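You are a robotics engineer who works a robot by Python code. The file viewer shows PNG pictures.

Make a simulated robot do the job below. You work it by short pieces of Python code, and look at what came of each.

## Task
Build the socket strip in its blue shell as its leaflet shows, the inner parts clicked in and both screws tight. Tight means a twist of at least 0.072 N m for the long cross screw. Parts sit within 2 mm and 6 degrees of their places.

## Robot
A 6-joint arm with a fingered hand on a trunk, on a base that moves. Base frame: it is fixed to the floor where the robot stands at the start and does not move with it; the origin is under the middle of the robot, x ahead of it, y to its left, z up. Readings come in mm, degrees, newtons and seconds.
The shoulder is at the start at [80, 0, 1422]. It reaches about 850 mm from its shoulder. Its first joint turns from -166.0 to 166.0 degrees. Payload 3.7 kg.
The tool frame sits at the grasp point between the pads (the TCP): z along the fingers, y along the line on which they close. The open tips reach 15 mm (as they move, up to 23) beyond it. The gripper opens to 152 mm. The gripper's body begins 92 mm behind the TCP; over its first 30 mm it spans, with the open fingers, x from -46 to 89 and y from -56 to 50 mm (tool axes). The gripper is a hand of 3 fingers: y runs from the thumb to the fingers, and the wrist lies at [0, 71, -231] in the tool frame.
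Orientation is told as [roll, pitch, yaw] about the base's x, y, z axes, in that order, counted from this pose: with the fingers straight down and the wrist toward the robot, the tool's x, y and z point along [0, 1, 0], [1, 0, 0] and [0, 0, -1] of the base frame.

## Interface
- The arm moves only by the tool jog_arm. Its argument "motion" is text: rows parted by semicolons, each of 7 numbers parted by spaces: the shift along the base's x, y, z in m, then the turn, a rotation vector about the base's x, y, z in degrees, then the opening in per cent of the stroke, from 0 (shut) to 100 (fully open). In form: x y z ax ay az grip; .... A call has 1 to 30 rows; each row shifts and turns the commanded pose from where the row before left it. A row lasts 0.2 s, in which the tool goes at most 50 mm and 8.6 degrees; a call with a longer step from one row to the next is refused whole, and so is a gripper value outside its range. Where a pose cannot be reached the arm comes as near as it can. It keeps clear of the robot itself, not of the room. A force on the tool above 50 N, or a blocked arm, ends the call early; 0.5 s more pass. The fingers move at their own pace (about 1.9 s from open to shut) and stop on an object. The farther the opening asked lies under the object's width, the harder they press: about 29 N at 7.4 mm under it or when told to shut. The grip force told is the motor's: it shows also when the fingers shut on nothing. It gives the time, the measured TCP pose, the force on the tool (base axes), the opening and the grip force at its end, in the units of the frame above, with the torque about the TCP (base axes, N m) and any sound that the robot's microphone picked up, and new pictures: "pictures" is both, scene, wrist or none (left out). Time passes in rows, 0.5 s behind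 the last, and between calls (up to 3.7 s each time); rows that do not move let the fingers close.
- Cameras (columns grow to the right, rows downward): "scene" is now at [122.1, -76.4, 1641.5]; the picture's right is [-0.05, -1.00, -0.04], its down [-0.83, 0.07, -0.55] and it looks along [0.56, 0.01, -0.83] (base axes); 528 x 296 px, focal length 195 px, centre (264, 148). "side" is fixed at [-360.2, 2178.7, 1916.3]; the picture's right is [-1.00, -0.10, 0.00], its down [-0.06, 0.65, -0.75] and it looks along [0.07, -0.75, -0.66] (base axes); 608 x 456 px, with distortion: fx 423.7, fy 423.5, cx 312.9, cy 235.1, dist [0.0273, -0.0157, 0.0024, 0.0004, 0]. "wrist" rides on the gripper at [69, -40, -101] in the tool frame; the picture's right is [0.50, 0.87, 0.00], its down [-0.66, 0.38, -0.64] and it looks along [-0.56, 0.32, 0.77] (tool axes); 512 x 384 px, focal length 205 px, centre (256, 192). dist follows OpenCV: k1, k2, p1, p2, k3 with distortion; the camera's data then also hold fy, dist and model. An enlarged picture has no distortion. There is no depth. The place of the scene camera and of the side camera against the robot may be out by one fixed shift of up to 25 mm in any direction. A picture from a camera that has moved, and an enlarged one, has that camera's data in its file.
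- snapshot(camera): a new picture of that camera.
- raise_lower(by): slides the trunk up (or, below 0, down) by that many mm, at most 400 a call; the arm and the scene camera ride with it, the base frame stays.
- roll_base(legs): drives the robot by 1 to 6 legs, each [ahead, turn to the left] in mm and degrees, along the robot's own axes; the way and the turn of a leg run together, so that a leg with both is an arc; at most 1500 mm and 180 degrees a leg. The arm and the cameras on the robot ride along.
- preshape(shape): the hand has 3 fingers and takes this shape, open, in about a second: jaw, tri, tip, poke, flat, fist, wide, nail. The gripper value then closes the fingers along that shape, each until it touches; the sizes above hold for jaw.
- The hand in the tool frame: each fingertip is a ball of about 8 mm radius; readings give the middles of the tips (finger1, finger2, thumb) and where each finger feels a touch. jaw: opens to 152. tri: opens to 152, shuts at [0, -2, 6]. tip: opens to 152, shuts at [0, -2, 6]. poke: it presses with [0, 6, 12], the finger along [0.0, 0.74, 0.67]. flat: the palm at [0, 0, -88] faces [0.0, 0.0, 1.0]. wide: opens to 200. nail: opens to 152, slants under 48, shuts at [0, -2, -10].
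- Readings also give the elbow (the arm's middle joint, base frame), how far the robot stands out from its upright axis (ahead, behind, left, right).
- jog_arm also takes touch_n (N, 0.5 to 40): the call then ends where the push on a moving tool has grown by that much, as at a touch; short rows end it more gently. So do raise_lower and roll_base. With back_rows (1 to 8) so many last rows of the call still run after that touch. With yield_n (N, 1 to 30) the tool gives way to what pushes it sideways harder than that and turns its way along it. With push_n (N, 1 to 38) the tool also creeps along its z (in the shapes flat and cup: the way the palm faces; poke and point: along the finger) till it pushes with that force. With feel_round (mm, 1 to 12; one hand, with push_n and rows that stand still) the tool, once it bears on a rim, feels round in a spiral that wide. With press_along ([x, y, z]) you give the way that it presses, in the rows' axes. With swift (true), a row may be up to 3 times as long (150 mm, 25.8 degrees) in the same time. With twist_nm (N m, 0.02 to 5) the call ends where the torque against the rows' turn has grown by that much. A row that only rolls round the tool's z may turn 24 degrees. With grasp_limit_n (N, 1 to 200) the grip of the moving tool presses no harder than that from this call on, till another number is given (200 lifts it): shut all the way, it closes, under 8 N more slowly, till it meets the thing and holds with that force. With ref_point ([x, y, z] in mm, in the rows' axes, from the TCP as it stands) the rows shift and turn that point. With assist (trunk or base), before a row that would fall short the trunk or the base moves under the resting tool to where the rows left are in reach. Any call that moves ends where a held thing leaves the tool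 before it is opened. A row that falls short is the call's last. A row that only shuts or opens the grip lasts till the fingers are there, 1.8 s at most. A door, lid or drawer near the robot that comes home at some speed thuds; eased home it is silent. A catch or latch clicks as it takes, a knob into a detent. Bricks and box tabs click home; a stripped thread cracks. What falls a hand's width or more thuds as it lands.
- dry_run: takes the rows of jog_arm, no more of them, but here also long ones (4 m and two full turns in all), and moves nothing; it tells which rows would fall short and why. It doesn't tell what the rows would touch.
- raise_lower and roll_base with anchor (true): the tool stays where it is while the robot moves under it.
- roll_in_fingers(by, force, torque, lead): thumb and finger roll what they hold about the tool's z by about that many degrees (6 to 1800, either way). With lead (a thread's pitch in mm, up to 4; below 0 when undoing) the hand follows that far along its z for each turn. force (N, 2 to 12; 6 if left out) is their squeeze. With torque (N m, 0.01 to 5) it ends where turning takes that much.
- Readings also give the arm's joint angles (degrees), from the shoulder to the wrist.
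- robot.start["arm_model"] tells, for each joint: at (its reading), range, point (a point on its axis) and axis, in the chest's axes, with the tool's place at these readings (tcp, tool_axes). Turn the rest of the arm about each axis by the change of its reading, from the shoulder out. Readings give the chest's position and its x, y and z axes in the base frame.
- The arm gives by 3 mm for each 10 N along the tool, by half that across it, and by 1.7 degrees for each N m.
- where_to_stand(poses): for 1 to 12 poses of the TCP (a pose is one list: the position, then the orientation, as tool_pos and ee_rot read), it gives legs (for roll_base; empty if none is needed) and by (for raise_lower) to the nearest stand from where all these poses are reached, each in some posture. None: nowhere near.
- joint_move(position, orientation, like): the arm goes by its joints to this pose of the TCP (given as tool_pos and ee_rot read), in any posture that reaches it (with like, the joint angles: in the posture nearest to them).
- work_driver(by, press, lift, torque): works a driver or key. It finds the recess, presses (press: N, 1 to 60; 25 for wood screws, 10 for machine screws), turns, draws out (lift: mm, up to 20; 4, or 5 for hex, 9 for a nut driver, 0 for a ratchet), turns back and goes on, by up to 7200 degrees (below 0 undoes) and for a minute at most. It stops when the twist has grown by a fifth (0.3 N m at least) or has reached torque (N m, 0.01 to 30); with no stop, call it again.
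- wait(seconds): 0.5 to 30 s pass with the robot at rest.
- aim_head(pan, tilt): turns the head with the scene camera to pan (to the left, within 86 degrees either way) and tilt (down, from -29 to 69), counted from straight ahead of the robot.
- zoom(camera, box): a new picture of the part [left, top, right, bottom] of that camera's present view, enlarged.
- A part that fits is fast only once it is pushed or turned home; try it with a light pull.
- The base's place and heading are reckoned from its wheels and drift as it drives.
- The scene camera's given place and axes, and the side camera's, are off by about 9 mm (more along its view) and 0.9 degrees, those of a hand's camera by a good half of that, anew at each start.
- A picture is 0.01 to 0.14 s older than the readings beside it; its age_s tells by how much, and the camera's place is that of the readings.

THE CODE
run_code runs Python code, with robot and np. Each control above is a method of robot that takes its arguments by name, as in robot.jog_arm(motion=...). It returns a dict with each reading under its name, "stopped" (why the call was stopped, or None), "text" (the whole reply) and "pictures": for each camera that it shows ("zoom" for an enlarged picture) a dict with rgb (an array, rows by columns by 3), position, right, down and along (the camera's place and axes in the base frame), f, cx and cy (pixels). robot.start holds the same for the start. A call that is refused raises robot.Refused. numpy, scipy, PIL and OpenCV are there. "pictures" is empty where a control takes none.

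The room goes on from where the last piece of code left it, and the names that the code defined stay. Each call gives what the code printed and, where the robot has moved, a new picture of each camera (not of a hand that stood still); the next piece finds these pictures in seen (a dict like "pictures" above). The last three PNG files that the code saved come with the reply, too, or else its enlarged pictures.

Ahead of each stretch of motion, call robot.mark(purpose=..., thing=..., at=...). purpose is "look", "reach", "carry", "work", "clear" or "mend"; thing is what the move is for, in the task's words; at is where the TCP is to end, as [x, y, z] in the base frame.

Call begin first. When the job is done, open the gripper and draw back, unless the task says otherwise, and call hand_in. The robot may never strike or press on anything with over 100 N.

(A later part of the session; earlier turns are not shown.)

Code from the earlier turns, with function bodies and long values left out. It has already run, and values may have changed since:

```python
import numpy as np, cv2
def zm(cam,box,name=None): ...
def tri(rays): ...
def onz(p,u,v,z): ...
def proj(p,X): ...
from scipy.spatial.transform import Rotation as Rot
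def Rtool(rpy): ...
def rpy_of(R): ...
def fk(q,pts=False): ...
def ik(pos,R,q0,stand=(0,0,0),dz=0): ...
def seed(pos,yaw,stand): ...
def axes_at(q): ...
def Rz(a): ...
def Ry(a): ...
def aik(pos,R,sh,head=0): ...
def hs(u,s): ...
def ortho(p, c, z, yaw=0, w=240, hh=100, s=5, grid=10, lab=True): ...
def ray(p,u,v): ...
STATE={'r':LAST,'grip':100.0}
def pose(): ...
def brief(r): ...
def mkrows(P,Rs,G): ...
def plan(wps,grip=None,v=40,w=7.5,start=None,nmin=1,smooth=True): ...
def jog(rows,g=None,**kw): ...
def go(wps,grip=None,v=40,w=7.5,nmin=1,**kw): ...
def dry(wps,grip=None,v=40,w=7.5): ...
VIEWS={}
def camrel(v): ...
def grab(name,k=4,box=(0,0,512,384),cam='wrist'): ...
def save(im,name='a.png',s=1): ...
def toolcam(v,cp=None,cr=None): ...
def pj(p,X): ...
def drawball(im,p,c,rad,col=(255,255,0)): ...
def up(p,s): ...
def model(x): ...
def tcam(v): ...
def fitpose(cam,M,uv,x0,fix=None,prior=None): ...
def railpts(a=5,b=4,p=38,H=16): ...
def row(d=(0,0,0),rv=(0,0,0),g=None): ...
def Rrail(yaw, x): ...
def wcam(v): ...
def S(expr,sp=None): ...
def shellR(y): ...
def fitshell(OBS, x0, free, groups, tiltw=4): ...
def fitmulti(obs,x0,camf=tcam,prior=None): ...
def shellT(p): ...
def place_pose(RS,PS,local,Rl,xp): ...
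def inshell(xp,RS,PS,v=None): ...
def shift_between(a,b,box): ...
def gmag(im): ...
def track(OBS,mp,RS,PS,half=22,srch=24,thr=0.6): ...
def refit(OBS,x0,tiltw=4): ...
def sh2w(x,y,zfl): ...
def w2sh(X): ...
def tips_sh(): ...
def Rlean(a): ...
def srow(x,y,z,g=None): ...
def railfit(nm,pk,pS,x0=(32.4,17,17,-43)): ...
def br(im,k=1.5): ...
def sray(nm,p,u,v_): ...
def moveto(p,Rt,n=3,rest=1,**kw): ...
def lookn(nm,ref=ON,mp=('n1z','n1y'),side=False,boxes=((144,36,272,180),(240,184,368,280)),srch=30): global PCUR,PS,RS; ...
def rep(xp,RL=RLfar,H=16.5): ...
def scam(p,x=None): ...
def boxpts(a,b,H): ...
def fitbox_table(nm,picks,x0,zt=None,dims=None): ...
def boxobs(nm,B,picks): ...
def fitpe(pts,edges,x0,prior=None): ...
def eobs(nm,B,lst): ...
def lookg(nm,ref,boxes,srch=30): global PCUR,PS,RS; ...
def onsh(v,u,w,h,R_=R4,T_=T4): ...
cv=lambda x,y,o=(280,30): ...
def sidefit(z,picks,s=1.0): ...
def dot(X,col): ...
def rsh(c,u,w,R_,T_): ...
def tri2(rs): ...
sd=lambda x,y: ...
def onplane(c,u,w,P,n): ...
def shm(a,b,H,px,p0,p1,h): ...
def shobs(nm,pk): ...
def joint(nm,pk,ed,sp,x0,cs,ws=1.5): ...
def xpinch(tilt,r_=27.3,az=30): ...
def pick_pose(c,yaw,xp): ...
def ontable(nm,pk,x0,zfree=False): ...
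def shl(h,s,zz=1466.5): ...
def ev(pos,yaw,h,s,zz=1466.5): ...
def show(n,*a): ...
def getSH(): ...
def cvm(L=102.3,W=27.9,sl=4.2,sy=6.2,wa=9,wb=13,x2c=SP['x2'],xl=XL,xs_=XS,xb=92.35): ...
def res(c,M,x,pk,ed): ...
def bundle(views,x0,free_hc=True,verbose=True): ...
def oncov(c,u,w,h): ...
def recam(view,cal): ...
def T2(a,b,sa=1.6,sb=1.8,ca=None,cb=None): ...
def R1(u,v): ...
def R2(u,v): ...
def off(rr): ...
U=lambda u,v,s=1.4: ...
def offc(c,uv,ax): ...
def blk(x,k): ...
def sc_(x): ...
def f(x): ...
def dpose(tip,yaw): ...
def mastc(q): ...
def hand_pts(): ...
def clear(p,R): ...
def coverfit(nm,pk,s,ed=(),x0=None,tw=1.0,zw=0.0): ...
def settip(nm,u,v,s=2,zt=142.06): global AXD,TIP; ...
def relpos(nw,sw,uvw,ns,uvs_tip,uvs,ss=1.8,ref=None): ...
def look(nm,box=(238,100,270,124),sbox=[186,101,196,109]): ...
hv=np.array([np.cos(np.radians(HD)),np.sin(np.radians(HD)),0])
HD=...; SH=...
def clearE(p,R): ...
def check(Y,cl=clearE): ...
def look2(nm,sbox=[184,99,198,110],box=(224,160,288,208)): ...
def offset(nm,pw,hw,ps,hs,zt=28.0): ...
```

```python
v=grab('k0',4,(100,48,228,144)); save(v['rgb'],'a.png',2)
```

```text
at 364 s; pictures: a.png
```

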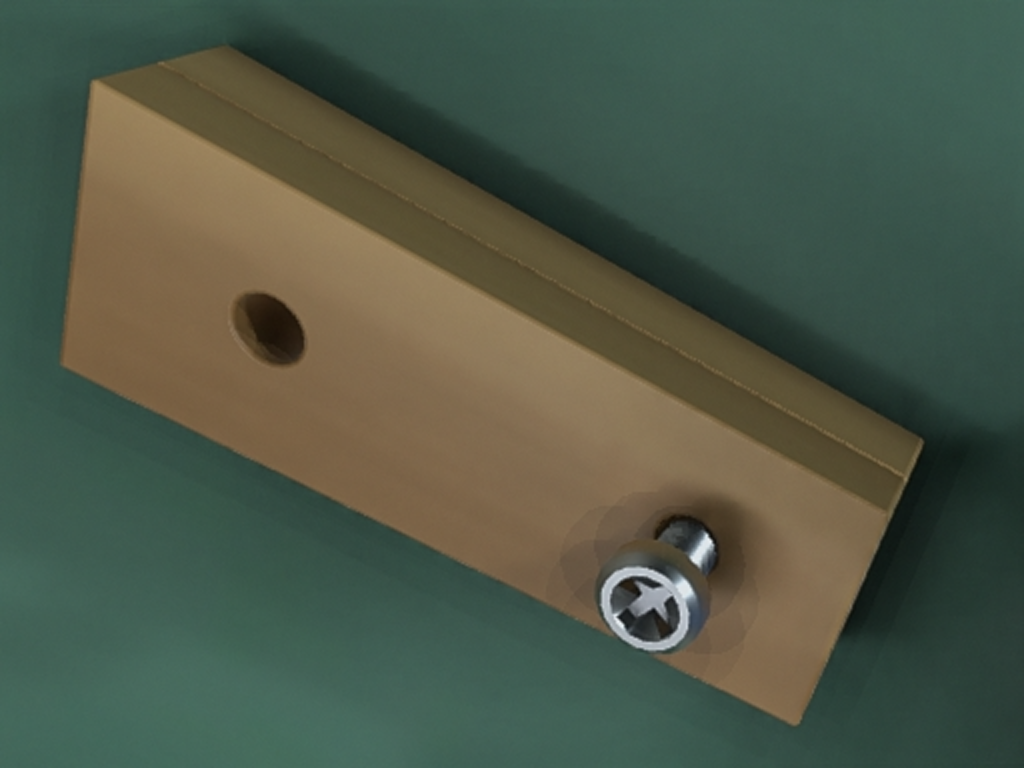

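```python
c=wcam(VIEWS['k0']);tp,tR=pose()
zs_=np.linspace(797,807,101);L=[np.linalg.norm(onz(c,*U(93,80,2),z)-onz(c,*U(888,512,2),z)) for z in zs_];zb=zs_[np.argmin(abs(np.array(L)-66))]
print(zb,np.linalg.norm(onz(c,*U(93,80,2),zb)-onz(c,*U(62,364,2),zb)),onz(c,*U(267,329,2),zb).round(1),onz(c,*U(686,547,2),zb).round(1),onz(c,*U(645,609,2),zb+14).round(1))
S1=onz(c,*U(645,609,2),zb+14)
p=S1+[0,0,5.8]
robot.mark(purpose='reach',thing='second cross screw',at=[float(a) for a in p.round(0)])
rows,Y,g=plan([([p[0]+1,p[1]+6,855],80),(p+[0,0,12],80)],16,v=22)
t=robot.dry_run(motion='; '.join(rows))['text'];print(Y.round(1),t)
if 'every row is in reach' in t:
    r=jog(rows)
    look2('k1',sbox=[182,100,196,111],box=(224,150,288,198))
```

```text
802.2 23.806417106610105 [ 601.7 -238.2  802.2] [ 608.4 -202.4  802.2] [ 608.5 -202.2  816.2]
[[ 617.6 -144.2  856.7   -0.1   -0.2   79.9]
 [ 616.2 -153.4  856.4   -0.1   -0.2   79.9]
 [ 613.3 -171.8  855.8   -0.    -0.1   80. ]
 [ 610.5 -190.   854.9   -0.    -0.    80. ]
 [ 608.9 -199.7  842.9    0.     0.    80. ]
 [ 608.5 -202.2  834.     0.     0.    80. ]] every row is in reach
fingertips at the last pose, as now bent (base frame): [[593.0, -188.0, 827.0], [629.0, -195.0, 827.0], [606.0, -221.0, 827.0]]
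time_s: 365.4
tool_pos: [609.0, -201.4, 833.4]
ee_rot: [-0.1, 0.2, 79.9]
force: [0.9, -0.2, 0.1]
ft_torque: [-0.05, 0.01, 0.0]
grip_width: 26.1
grip_force: 0.0
fingertips: [[17.5, 10.0, 5.8], [-17.9, 10.6, 5.8], [0.3, -20.0, 6.7]]
joint angles: [80.0, -21.7, 0.0, 103.6, -38.2, -65.1, -108.1]
joints allow a turn about the tool's z of: [80.0, -40.0]
at 365 s; pictures: scene, wrist, side, a.png, b.png
```

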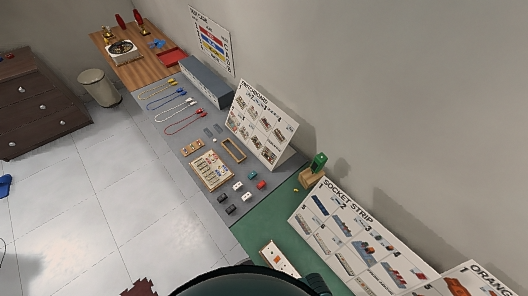

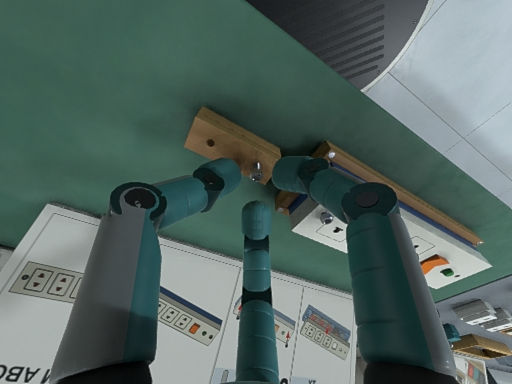

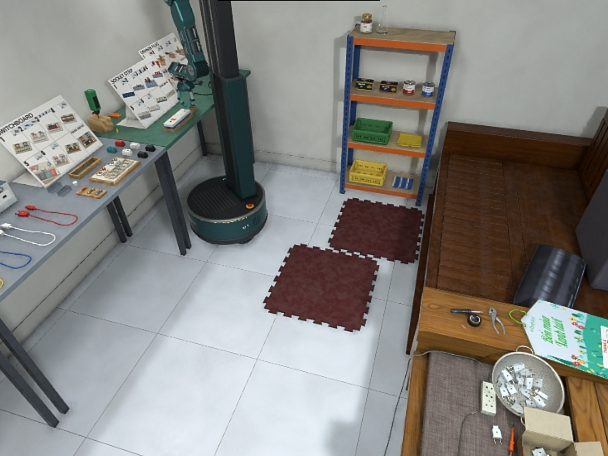

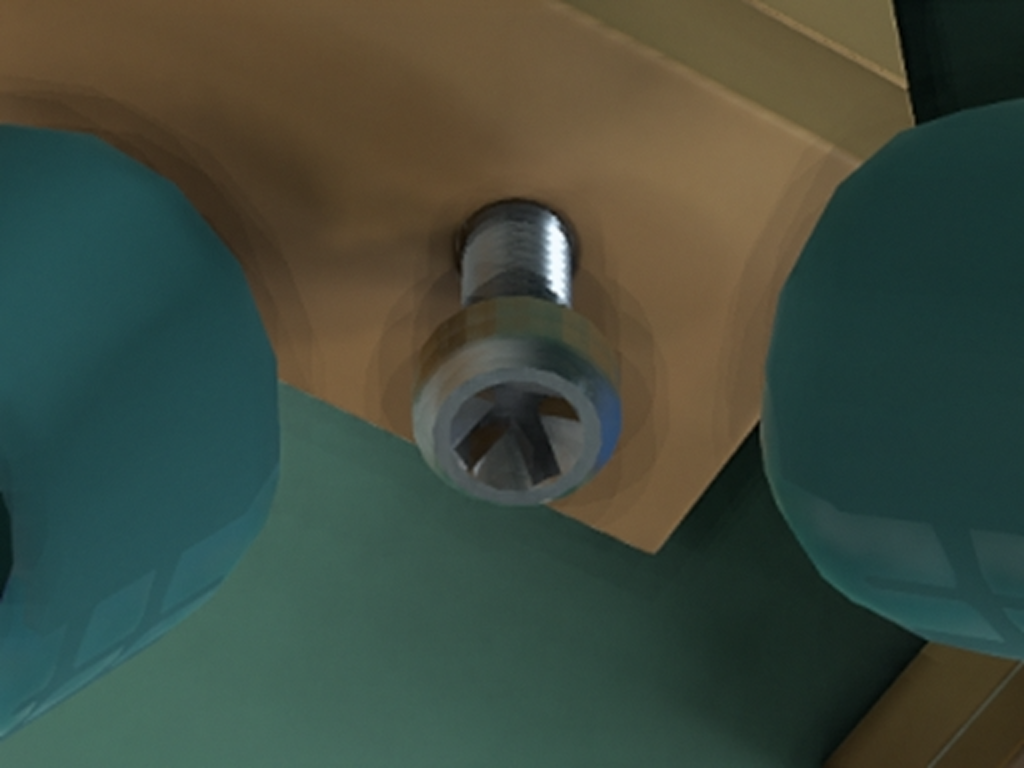

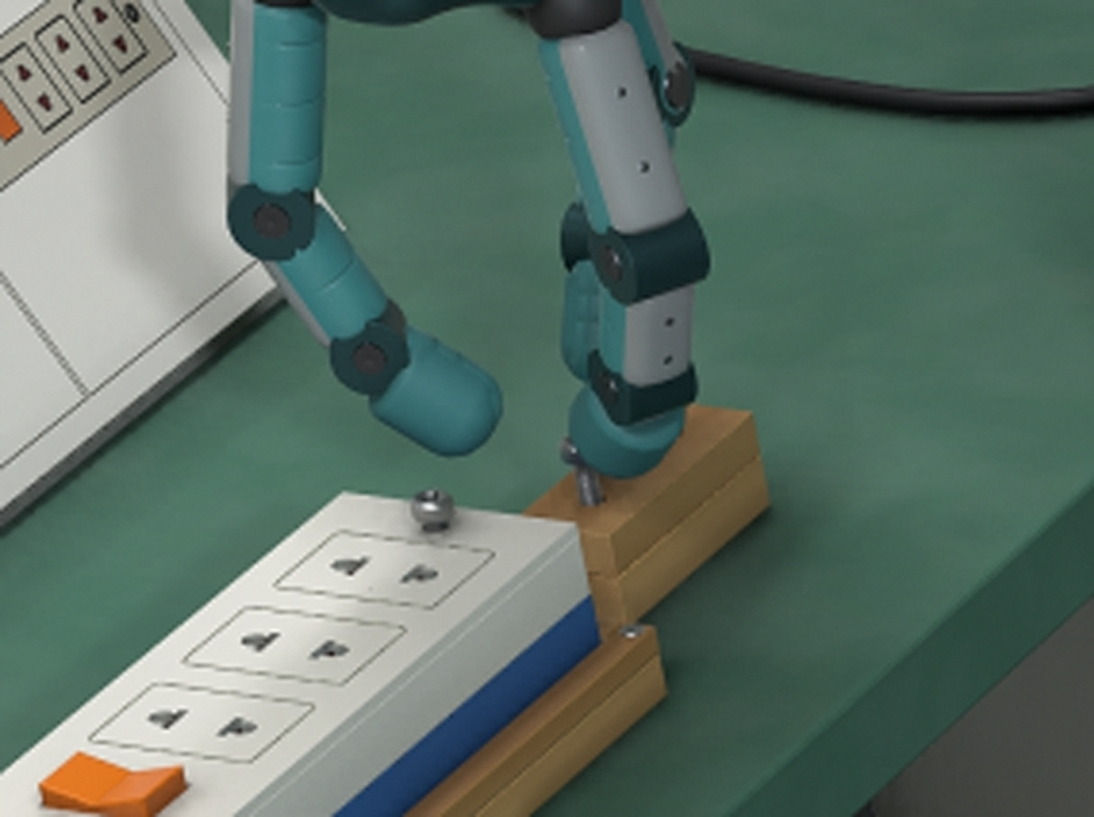

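```python
c=tcam(VIEWS['k1']);tp,tR=pose()
for z in (16,17,18,19):
    print(z,onz(c,*U(517,436,2),z).round(2),onz(c,*U(517,248,2),z+14).round(2),np.linalg.norm(onz(c,*U(413,405,2),z+2.5)-onz(c,*U(623,405,2),z+2.5)).round(2))
hd=onz(c,*U(517,436,2),17.5);d=tR@(hd-[-0.3,0.1,5.9]);print(d.round(2))
r=jog([row((d[0],d[1],d[2]*0.6),g=16),row((0,0,d[2]*0.4),g=16),row(g=16),row(g=3),row(g=3)],grasp_limit_n=7.5)
look2('k2',sbox=[182,100,196,111],box=(224,150,288,198))
```

```text
16 [ 1.2  -0.39 16.  ] [ 1.57 -0.58 30.  ] 9.05
17 [ 0.57 -0.02 17.  ] [ 1.01 -0.26 31.  ] 9.13
18 [-0.06  0.34 18.  ] [ 0.46  0.07 32.  ] 9.21
19 [-0.68  0.71 19.  ] [-0.1   0.39 33.  ] 9.29
[ -0.53   0.11 -11.6 ]
time_s: 367.8
tool_pos: [608.6, -200.6, 821.8]
ee_rot: [-0.1, 0.3, 79.9]
force: [-0.3, 0.2, 1.1]
mean force: [0.12, -0.06, 0.08]
ft_torque: [0.0, 0.03, -0.01]
grip_width: 10.4
grip_force: 7.8
fingertips: [[9.7, 5.6, 5.0], [-8.7, 4.7, 4.7], [0.1, -11.2, 4.1]]
touch: [[4.2, 1.5, 6.3], [-2.7, 2.9, 6.0], [0.9, -5.0, 6.9]]
joint angles: [79.8, -21.1, 0.0, 100.6, -39.1, -63.3, -106.2]
joints allow a turn about the tool's z of: [90.0, -40.0]
at 368 s; pictures: scene, wrist, side, a.png, b.png
```

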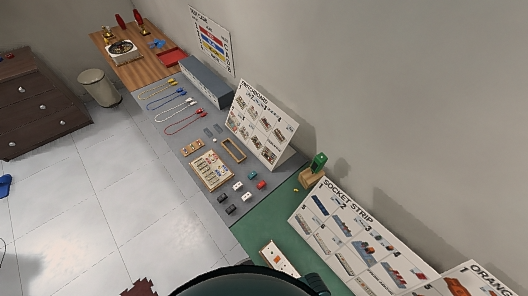

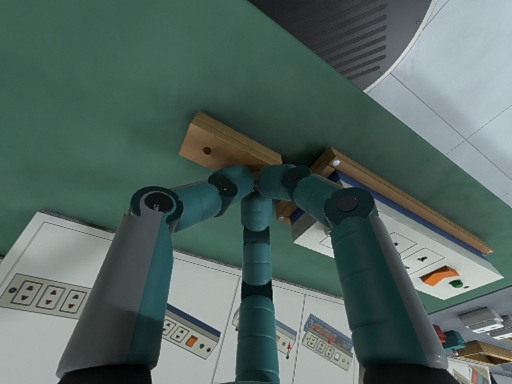

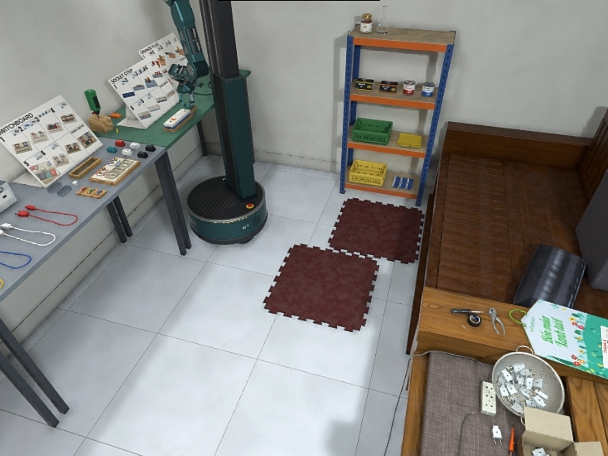

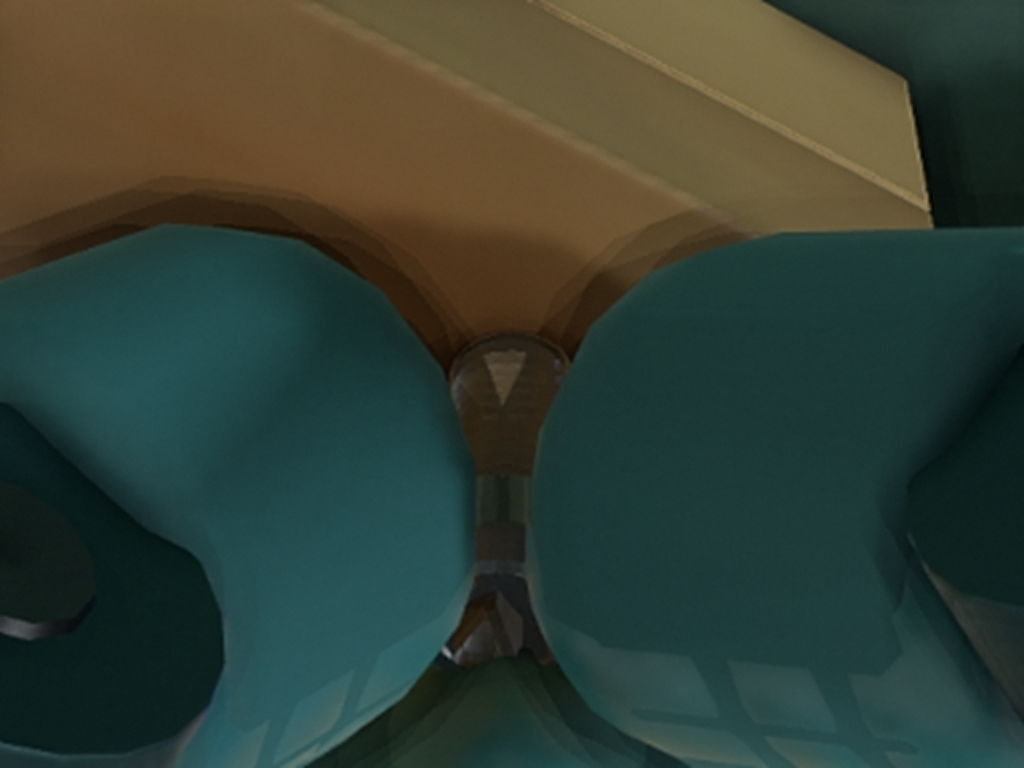

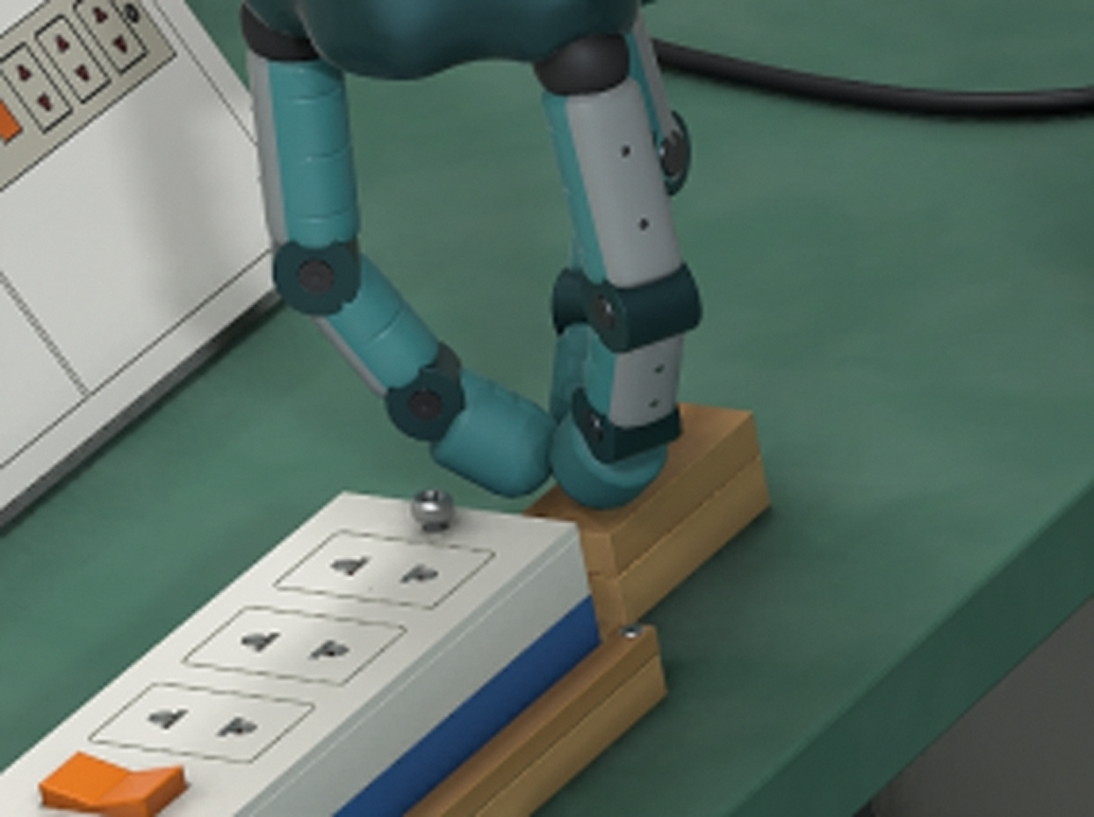

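```python
tp,tR=pose()
hL=np.array([619.5,-143.0,822.5])+Rz(-10.3-90)@np.array([-184.7,0,0]);print(hL)
for yaw in (112,116,120,124):
    for z in (838,856):
        q,m=aik([hL[0],hL[1],z],Rtool([0,0,yaw]),SH,HD);print(yaw,z,q.round(1),round(m,1),round(mastc(q)))
wps=[([tp[0],tp[1],858],80),([660,-130,864],92),([685,-40,864],108),([hL[0]+1,hL[1],857],118)]
rows,Y,g=plan(wps,3,v=26);check(Y)
print(len(rows),robot.dry_run(motion='; '.join(rows+[row((0,0,-18),g=3)]))['text'])
```

```text
[652.52  38.72 822.5 ]
112 838 [  -5.7  -17.3    0.   101.9  -36.7 -100.9  -67.7] 14.1 22
112 856 [  -5.7  -17.9    0.   106.3  -37.2 -103.9  -70. ] 11.1 19
116 838 [ -6.3 -18.1   0.  102.4 -37.5 -98.7 -70.3] 16.3 18
116 856 [  -6.3  -18.7    0.   106.8  -37.9 -101.7  -72.7] 13.3 14
120 838 [ -6.8 -18.8   0.  103.  -38.1 -96.4 -72.9] 18.6 14
120 856 [ -6.8 -19.4   0.  107.4 -38.5 -99.3 -75.3] 15.7 10
124 838 [ -7.2 -19.6   0.  103.5 -38.8 -94.  -75.6] 21.0 9
124 856 [ -7.2 -20.2   0.  107.9 -39.  -96.9 -78. ] 18.1 6
[ 609. -201.  822.   80.] [  78.  -21.  101.  -39.  -64. -105.] m 45 mast 75 leaf 97
[ 609. -201.  834.   80.] [  78.  -22.  104.  -39.  -66. -107.] m 43 mast 75 leaf 102
[ 611. -197.  855.   81.] [  77.  -23.  109.  -37.  -70. -109.] m 38 mast 71 leaf 111
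[ 624. -179.  860.   84.] [  70.  -23.  111.  -38.  -73. -106.] m 36 mast 58 leaf 107
[ 639. -159.  862.   87.] [  61.  -23.  111.  -39.  -77. -103.] m 36 mast 43 leaf 99
[ 654. -138.  863.   91.] [ 53. -23. 111. -39. -80. -99.] m 35 mast 33 leaf 92
[ 664. -116.  864.   95.] [ 45. -22. 111. -40. -83. -96.] m 32 mast 23 leaf 89
[671. -91. 864.  99.] [ 37. -22. 111. -40. -86. -93.] m 29 mast 14 leaf 89
[677. -67. 864. 103.] [ 29. -21. 110. -40. -88. -91.] m 27 mast 11 leaf 89
[682. -43. 864. 107.] [ 22. -20. 110. -40. -90. -88.] m 25 mast 11 leaf 89
[677. -20. 862. 111.] [ 14. -20. 109. -40. -93. -85.] m 22 mast 7 leaf 98
[668.   4. 860. 114.] [  6. -20. 109. -39. -96. -80.] m 19 mast 5 leaf 107
[658.  27. 858. 117.] [ -3. -20. 108. -39. -99. -76.] m 16 mast 9 leaf 116
[654.  39. 857. 118.] [  -6.  -19.  107.  -38. -101.  -74.] m 14 mast 13 leaf 120
13 every row is in reach
fingertips at the last pose, as now bent (base frame): [[643.0, 38.0, 834.0], [658.0, 46.0, 833.0], [659.0, 29.0, 833.0]]
at 368 s; pictures: scene, wrist, side
```

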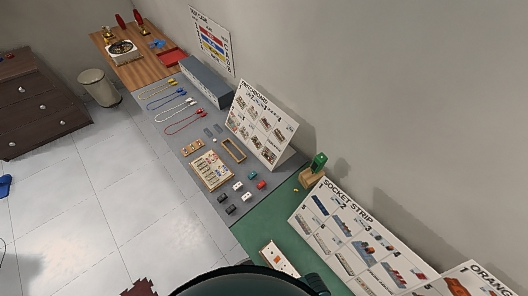

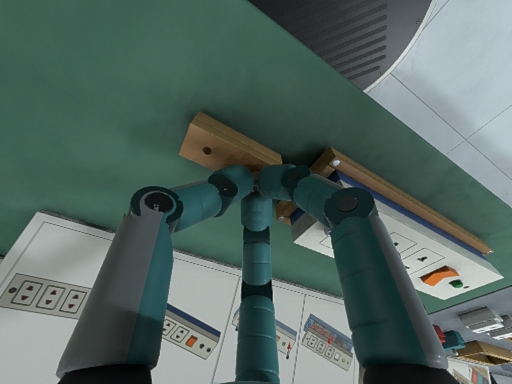

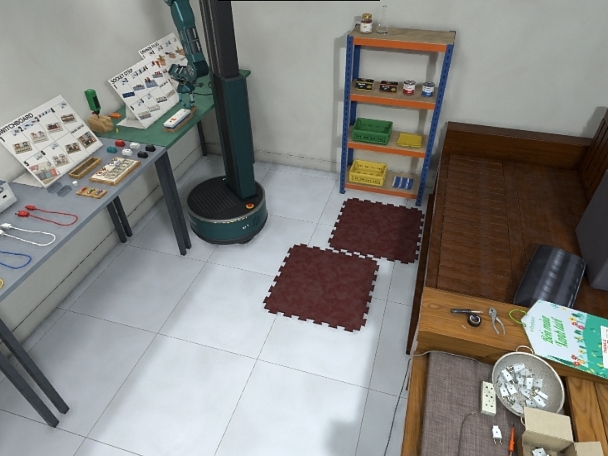

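```python
robot.mark(purpose='carry',thing='second cross screw',at=[652,39,838])
lift=[row((0,0,3),g=3),row((0,0,6),g=3),row((0,0,9),g=3)]
st=(tp+[0,0,18],tR)
R=Rtool([0,0,118]);pe=hL+[0,0,6.5]-R@np.array([-1.0,0.3,28])
wps=[([tp[0]+3,tp[1]+3,860],81),([668,-130,864],90),([700,-30,864],106),(pe,118)]
rows,Y,g=plan(wps,3,v=26,start=st);check(Y)
t=robot.dry_run(motion='; '.join(lift+rows))['text'];print(t)
if 'every row is in reach' in t:
    r=jog(lift+rows)
    look2('l1',sbox=[162,111,176,122],box=(224,146,288,194))
```

```text
[ 609. -201.  840.   80.] [  78.  -22.  106.  -38.  -67. -107.] m 41 mast 74 leaf 105
[ 610. -199.  852.   81.] [  78.  -23.  109.  -38.  -69. -109.] m 38 mast 73 leaf 110
[ 622. -185.  861.   83.] [  72.  -23.  111.  -38.  -73. -107.] m 36 mast 62 leaf 108
[ 638. -166.  862.   85.] [  63.  -23.  111.  -39.  -77. -103.] m 36 mast 49 leaf 98
[ 654. -147.  863.   88.] [ 56. -22. 110. -39. -81. -99.] m 34 mast 40 leaf 89
[ 668. -127.  864.   90.] [ 48. -21. 110. -40. -84. -96.] m 31 mast 34 leaf 81
[ 676. -104.  864.   94.] [ 41. -20. 110. -40. -87. -93.] m 28 mast 27 leaf 80
[684. -80. 864.  98.] [ 33. -20. 109. -40. -89. -91.] m 26 mast 23 leaf 79
[692. -57. 864. 102.] [ 27. -18. 108. -40. -91. -88.] m 24 mast 24 leaf 78
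[698. -33. 864. 106.] [ 20. -17. 107. -40. -93. -87.] m 22 mast 28 leaf 77
[687. -12. 862. 109.] [ 13. -18. 108. -40. -95. -84.] m 20 mast 20 leaf 89
[673.   8. 860. 113.] [  6. -19. 108. -39. -97. -80.] m 18 mast 13 leaf 103
[659.  28. 858. 116.] [ -3. -19. 108. -39. -99. -76.] m 16 mast 10 leaf 115
[652.  38. 857. 118.] [  -7.  -19.  107.  -38. -101.  -74.] m 14 mast 11 leaf 121
every row is in reach
fingertips at the last pose, as now bent (base frame): [[642.0, 37.0, 852.0], [657.0, 45.0, 851.0], [657.0, 28.0, 851.0]]
time_s: 369.2
tool_pos: [610.6, -200.1, 843.2]
ee_rot: [0.3, 0.0, 80.1]
force: [0.3, -0.3, -0.1]
ft_torque: [0.0, -0.02, -0.01]
grip_width: 7.1
grip_force: 8.3
fingertips: [[6.5, 4.6, 3.9], [-7.2, 4.3, 4.1], [0.4, -10.2, 5.4]]
joint angles: [79.8, -22.1, 0.0, 106.1, -37.6, -66.9, -109.6]
joints allow a turn about the tool's z of: [80.0, -40.0]
stopped in row 5: the held thing left the tool; the commanded pose is now the measured one
at 369 s; pictures: scene, wrist, side, a.png, b.png
```

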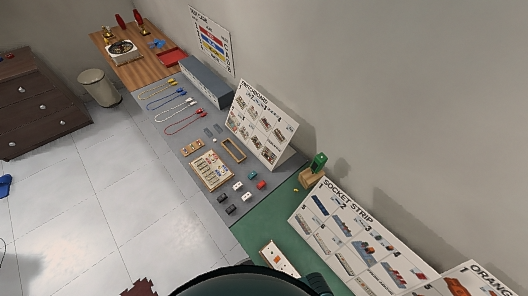

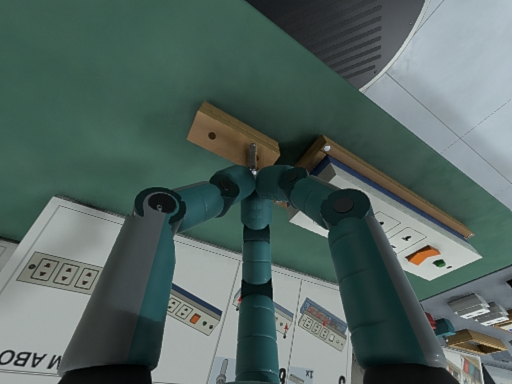

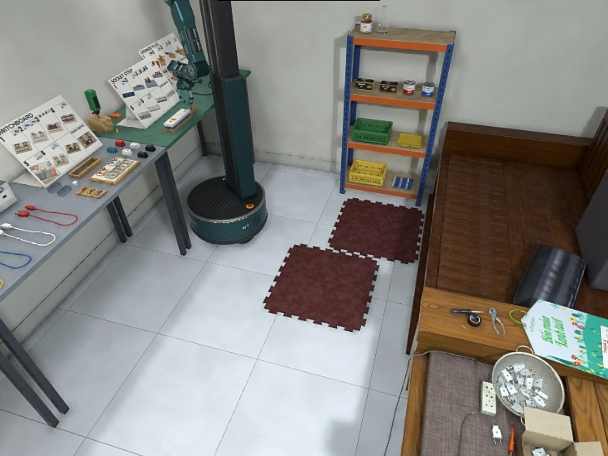

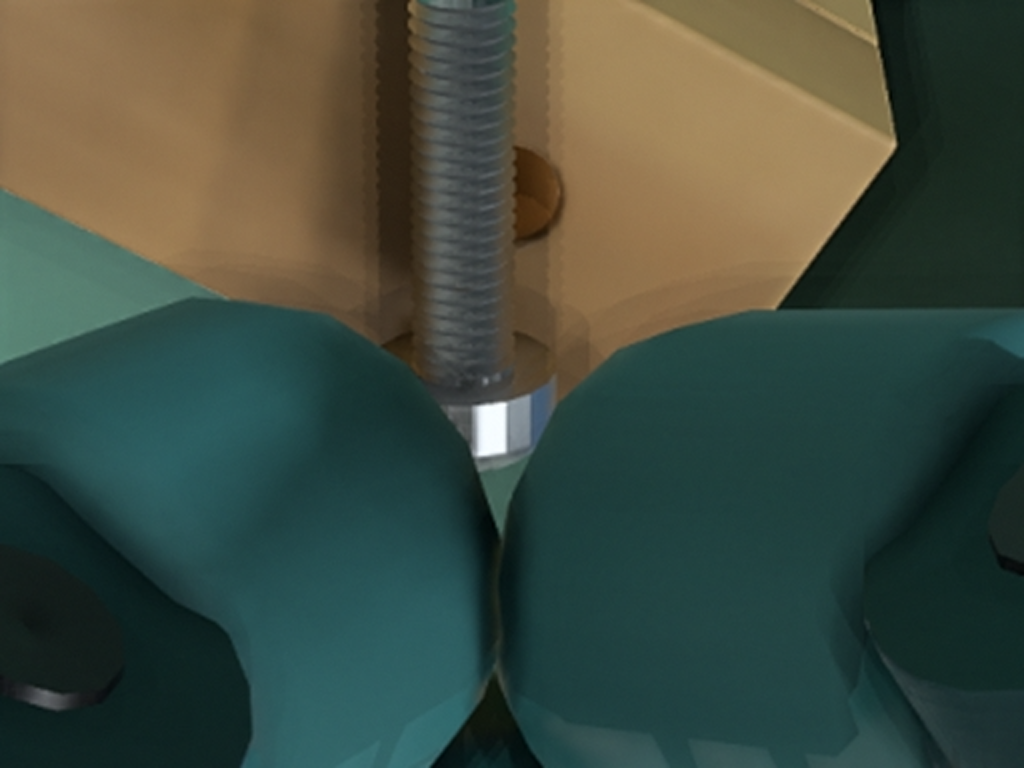

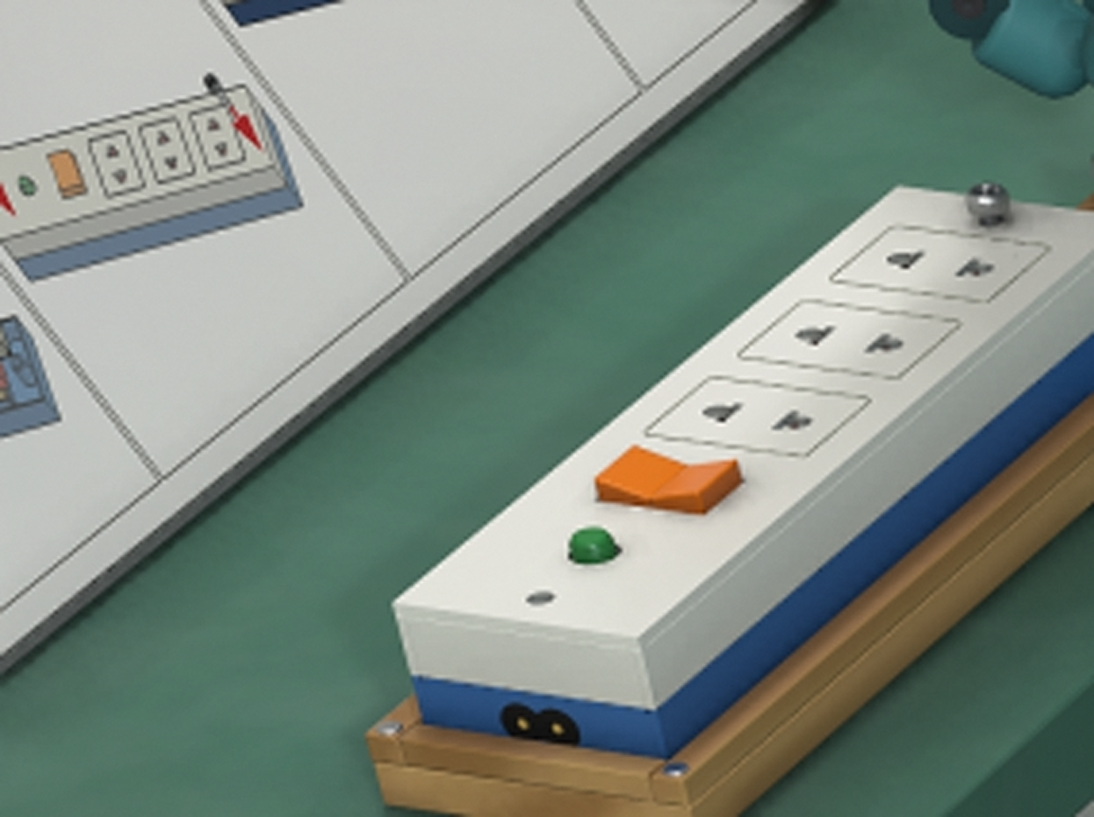

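```python
r=robot.wait(seconds=1.0);STATE['r']=r;brief(r)
v=grab('m0',2); save(v['rgb'],'a.png',1)
z=robot.zoom(camera='side',box=[172,94,208,121])['pictures']['zoom'];VIEWS['m0s']=z;save(z['rgb'],'b.png',1.8)
```

```text
time_s: 370.2
tool_pos: [610.6, -200.1, 843.2]
ee_rot: [0.3, 0.1, 80.1]
force: [0.1, 0.8, 0.4]
mean force: [-0.37, -0.04, 0.07]
ft_torque: [-0.02, 0.0, 0.01]
grip_width: 3.3
grip_force: 0.1
fingertips: [[9.0, 5.3, 6.7], [-9.1, 4.7, 5.8], [0.4, -10.6, 6.1]]
joint angles: [79.7, -22.1, 0.0, 106.1, -37.6, -66.9, -109.6]
at 370 s; pictures: scene, wrist, side, a.png, b.png
```

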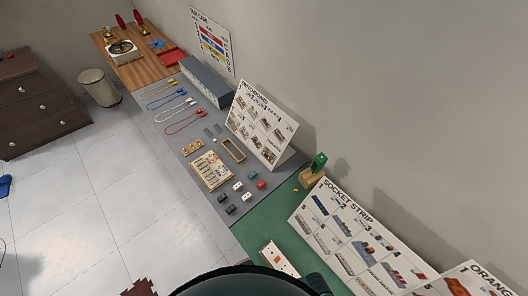

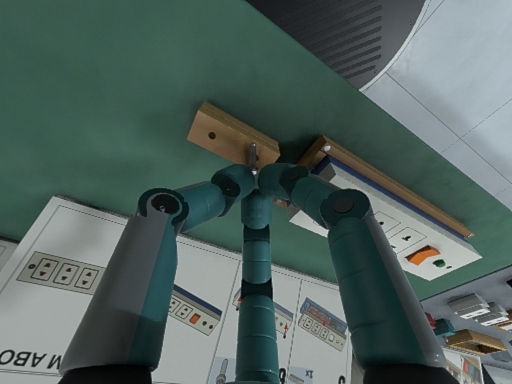

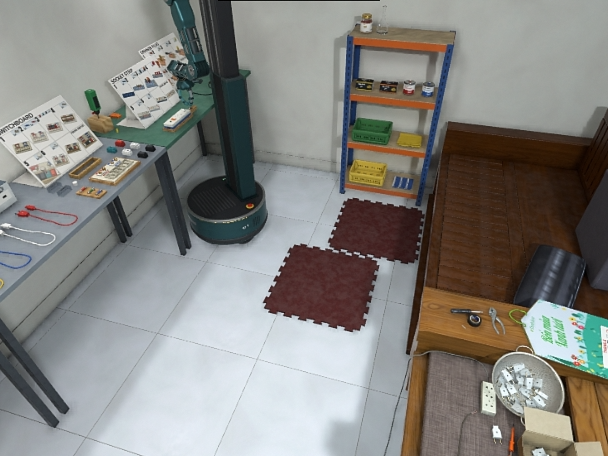

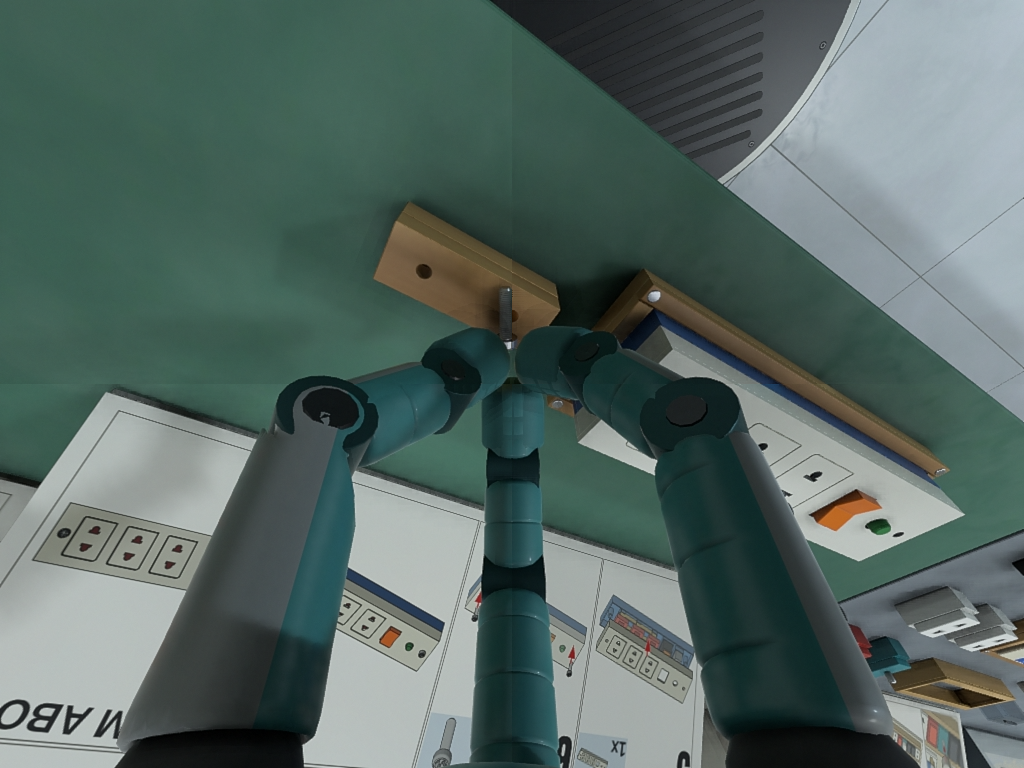

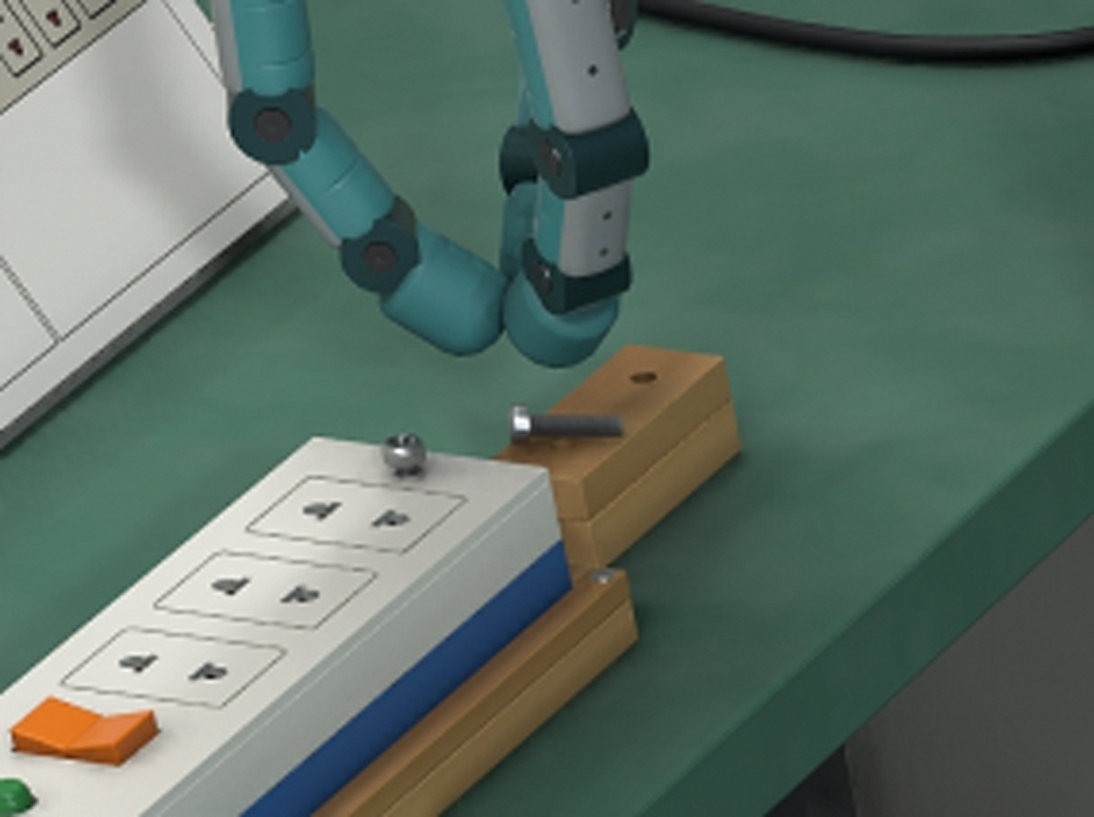

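```python
v=grab('m1',8,(224,134,288,182)); save(v['rgb'],'a.png',2)
v=grab('m1b',4,(176,96,304,192)); save(v['rgb'],'c.png',2)
z=robot.zoom(camera='side',box=[186,103,196,111])['pictures']['zoom'];VIEWS['m1s']=z;save(z['rgb'][170:330,220:420],'b.png',5)
```

```text
at 370 s; pictures: a.png, c.png, b.png
```

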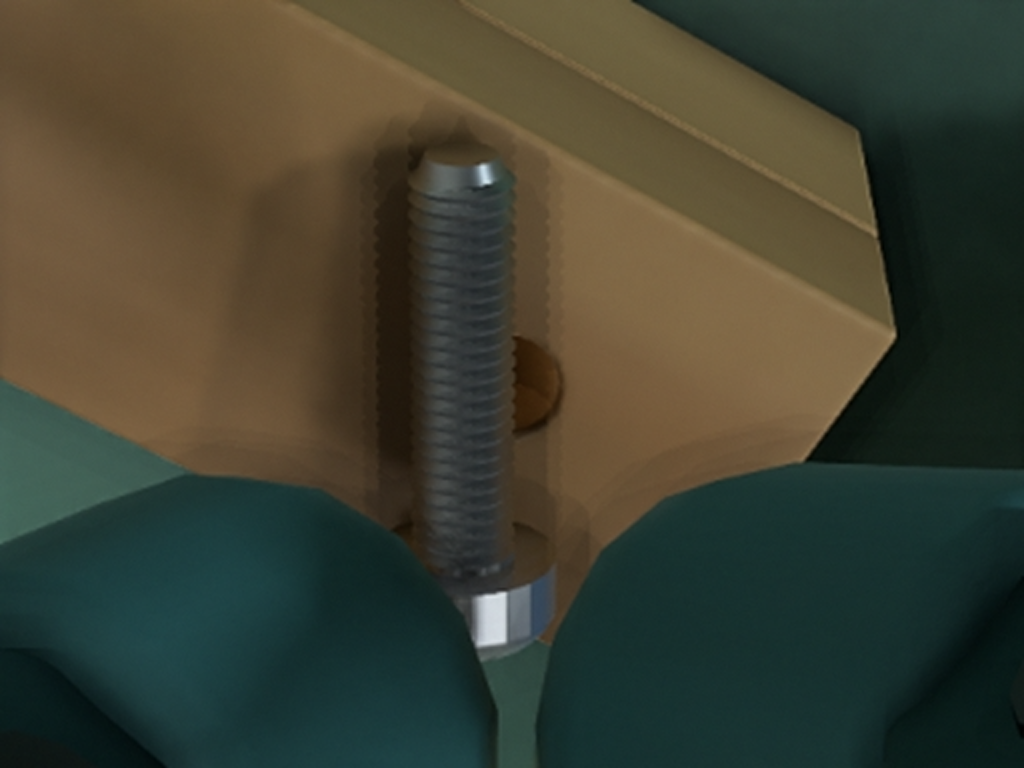

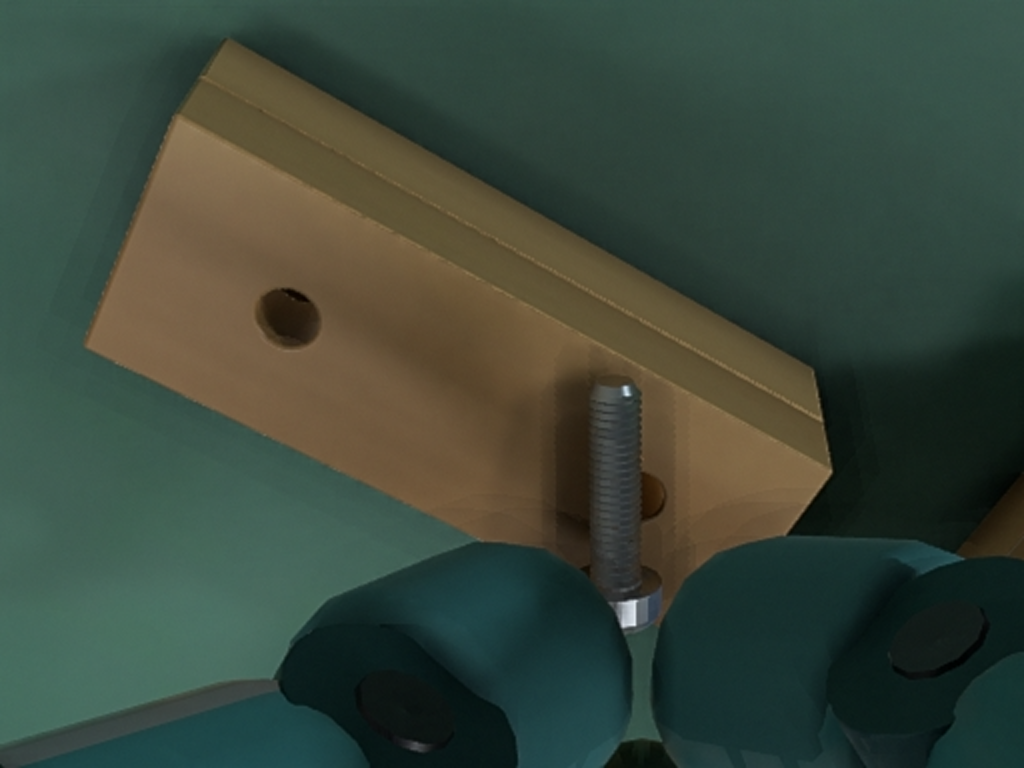

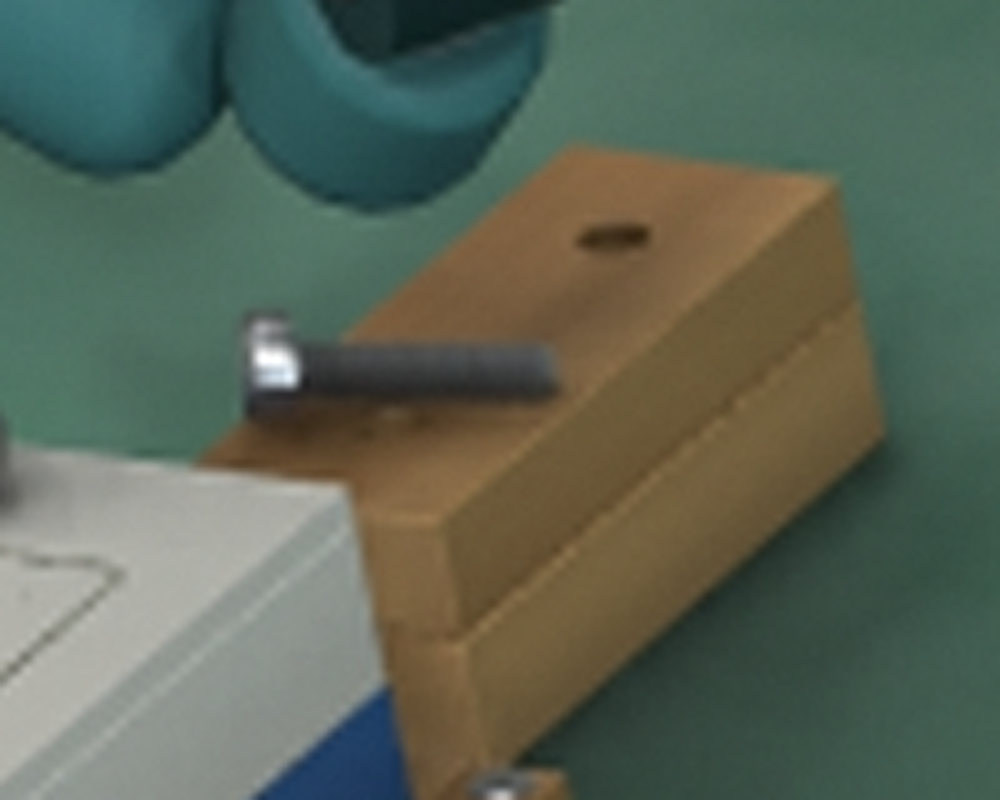

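```python
c=wcam(VIEWS['m1b']);tp,tR=pose()
L=[np.linalg.norm(onz(c,*U(178,114,2),z)-onz(c,*U(832,470,2),z)) for z in zs_];zb=zs_[np.argmin(abs(np.array(L)-66))]
c0,c1,c2=[onz(c,*U(*uv,2),zb) for uv in ((178,114),(832,470),(84,346))];h2=onz(c,*U(288,318,2),zb)
print(zb,c0.round(1),c1.round(1),c2.round(1),h2.round(1))
c=wcam(VIEWS['m1']);h1=onz(c,*U(508,385,2),zb)
Pp=onz(c,*U(460,152,2),zb+2.35);Hu=onz(c,*U(463,556,2),zb+4.6)
ax=(Hu-Pp)/np.linalg.norm(Hu-Pp);print('point',Pp.round(1),'under head',Hu.round(1),'L',np.linalg.norm(Hu-Pp).round(2),'az',np.degrees(np.arctan2(ax[1],ax[0])).round(1),'hole',h1.round(1))
eY=(c2-c0)/np.linalg.norm(c2-c0);print('head under, across block',((Hu-c0)@eY).round(1),'point',((Pp-c0)@eY).round(1))
print('shank dia',np.linalg.norm(onz(c,*U(410,250,2),zb+3)-onz(c,*U(516,250,2),zb+3)).round(2))
HC_=Hu+ax*1.4
def Rpick(alpha,gap):
    # gap: tool angle of the gap that the shank leaves through; the palm leans toward the head by alpha
    az=np.degrees(np.arctan2(-ax[1],-ax[0]));psi=az-90+gap
    R=Rtool([0,0,psi]);k=np.cross([0,0,-1.],-np.array([ax[0],ax[1],0]));k/=np.linalg.norm(k)
    return Rot.from_rotvec(k*alpha,degrees=True).as_matrix()@R
for back in (0,100,255):
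  for dz in (0,-100):
    for gap in (330,90,210):
        out=[]
        for al in (0,10,20,30,40,50):
            R=Rpick(al,gap);q,m=aik(HC_-R@[0,0,8],R,SH-back*hv+[0,0,dz],HD)
            out.append('%d:(%d,%d)'%(al,m,mastc(q)) if q is not None else '%d:-'%al)
        print(back,dz,gap,' '.join(out))
```

```text
801.2 [ 588.7 -248.9  801.2] [ 600.6 -184.   801.2] [ 612.3 -253.3  801.2] [ 603.3 -236.4  801.2]
point [ 597.8 -207.2  803.6] under head [ 616.9 -200.2  805.8] L 20.49 az 20.0 hole [ 609.7 -200.5  801.2]
head under, across block 18.8 point 1.2
shank dia 4.9
0 0 330 0:(46,74) 10:(38,70) 20:(29,81) 30:(22,102) 40:(18,134) 50:-
0 0 90 0:(30,117) 10:(36,106) 20:(39,95) 30:(38,90) 40:(36,95) 50:(34,109)
0 0 210 0:(-4,94) 10:(-7,99) 20:(-8,110) 30:(-7,129) 40:- 50:-
0 -100 330 0:(25,71) 10:(23,64) 20:(15,70) 30:(10,84) 40:(5,103) 50:(2,125)
0 -100 90 0:(14,122) 10:(17,108) 20:(18,95) 30:(17,88) 40:(14,90) 50:(12,99)
0 -100 210 0:(-26,94) 10:(-29,97) 20:(-31,105) 30:(-33,115) 40:(-33,130) 50:(-30,149)
100 0 330 0:(31,67) 10:(22,92) 20:(16,124) 30:(13,164) 40:- 50:-
100 0 90 0:(48,87) 10:(49,79) 20:(40,84) 30:(31,99) 40:(25,123) 50:(20,155)
100 0 210 0:(-4,107) 10:(-6,124) 20:(-6,149) 30:(0,192) 40:- 50:-
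100 -100 330 0:(15,59) 10:(7,82) 20:(1,107) 30:(-1,135) 40:(-4,164) 50:(-4,200)
100 -100 90 0:(27,86) 10:(28,77) 20:(24,81) 30:(19,94) 40:(15,113) 50:(12,136)
100 -100 210 0:(-26,103) 10:(-29,116) 20:(-31,134) 30:(-31,155) 40:(-29,181) 50:(-18,226)
255 0 330 0:(20,167) 10:(17,214) 20:- 30:- 40:- 50:-
255 0 90 0:(29,91) 10:(19,118) 20:(13,151) 30:(10,191) 40:(7,246) 50:-
255 0 210 0:(6,180) 10:(8,226) 20:- 30:- 40:- 50:-
255 -100 330 0:(2,154) 10:(-1,190) 20:(-3,227) 30:(-2,272) 40:- 50:-
255 -100 90 0:(19,83) 10:(14,112) 20:(11,143) 30:(9,176) 40:(7,211) 50:(6,250)
255 -100 210 0:(-15,165) 10:(-17,196) 20:(-17,230) 30:(-6,284) 40:- 50:-
at 370 s; pictures: none, as the robot has not moved
```

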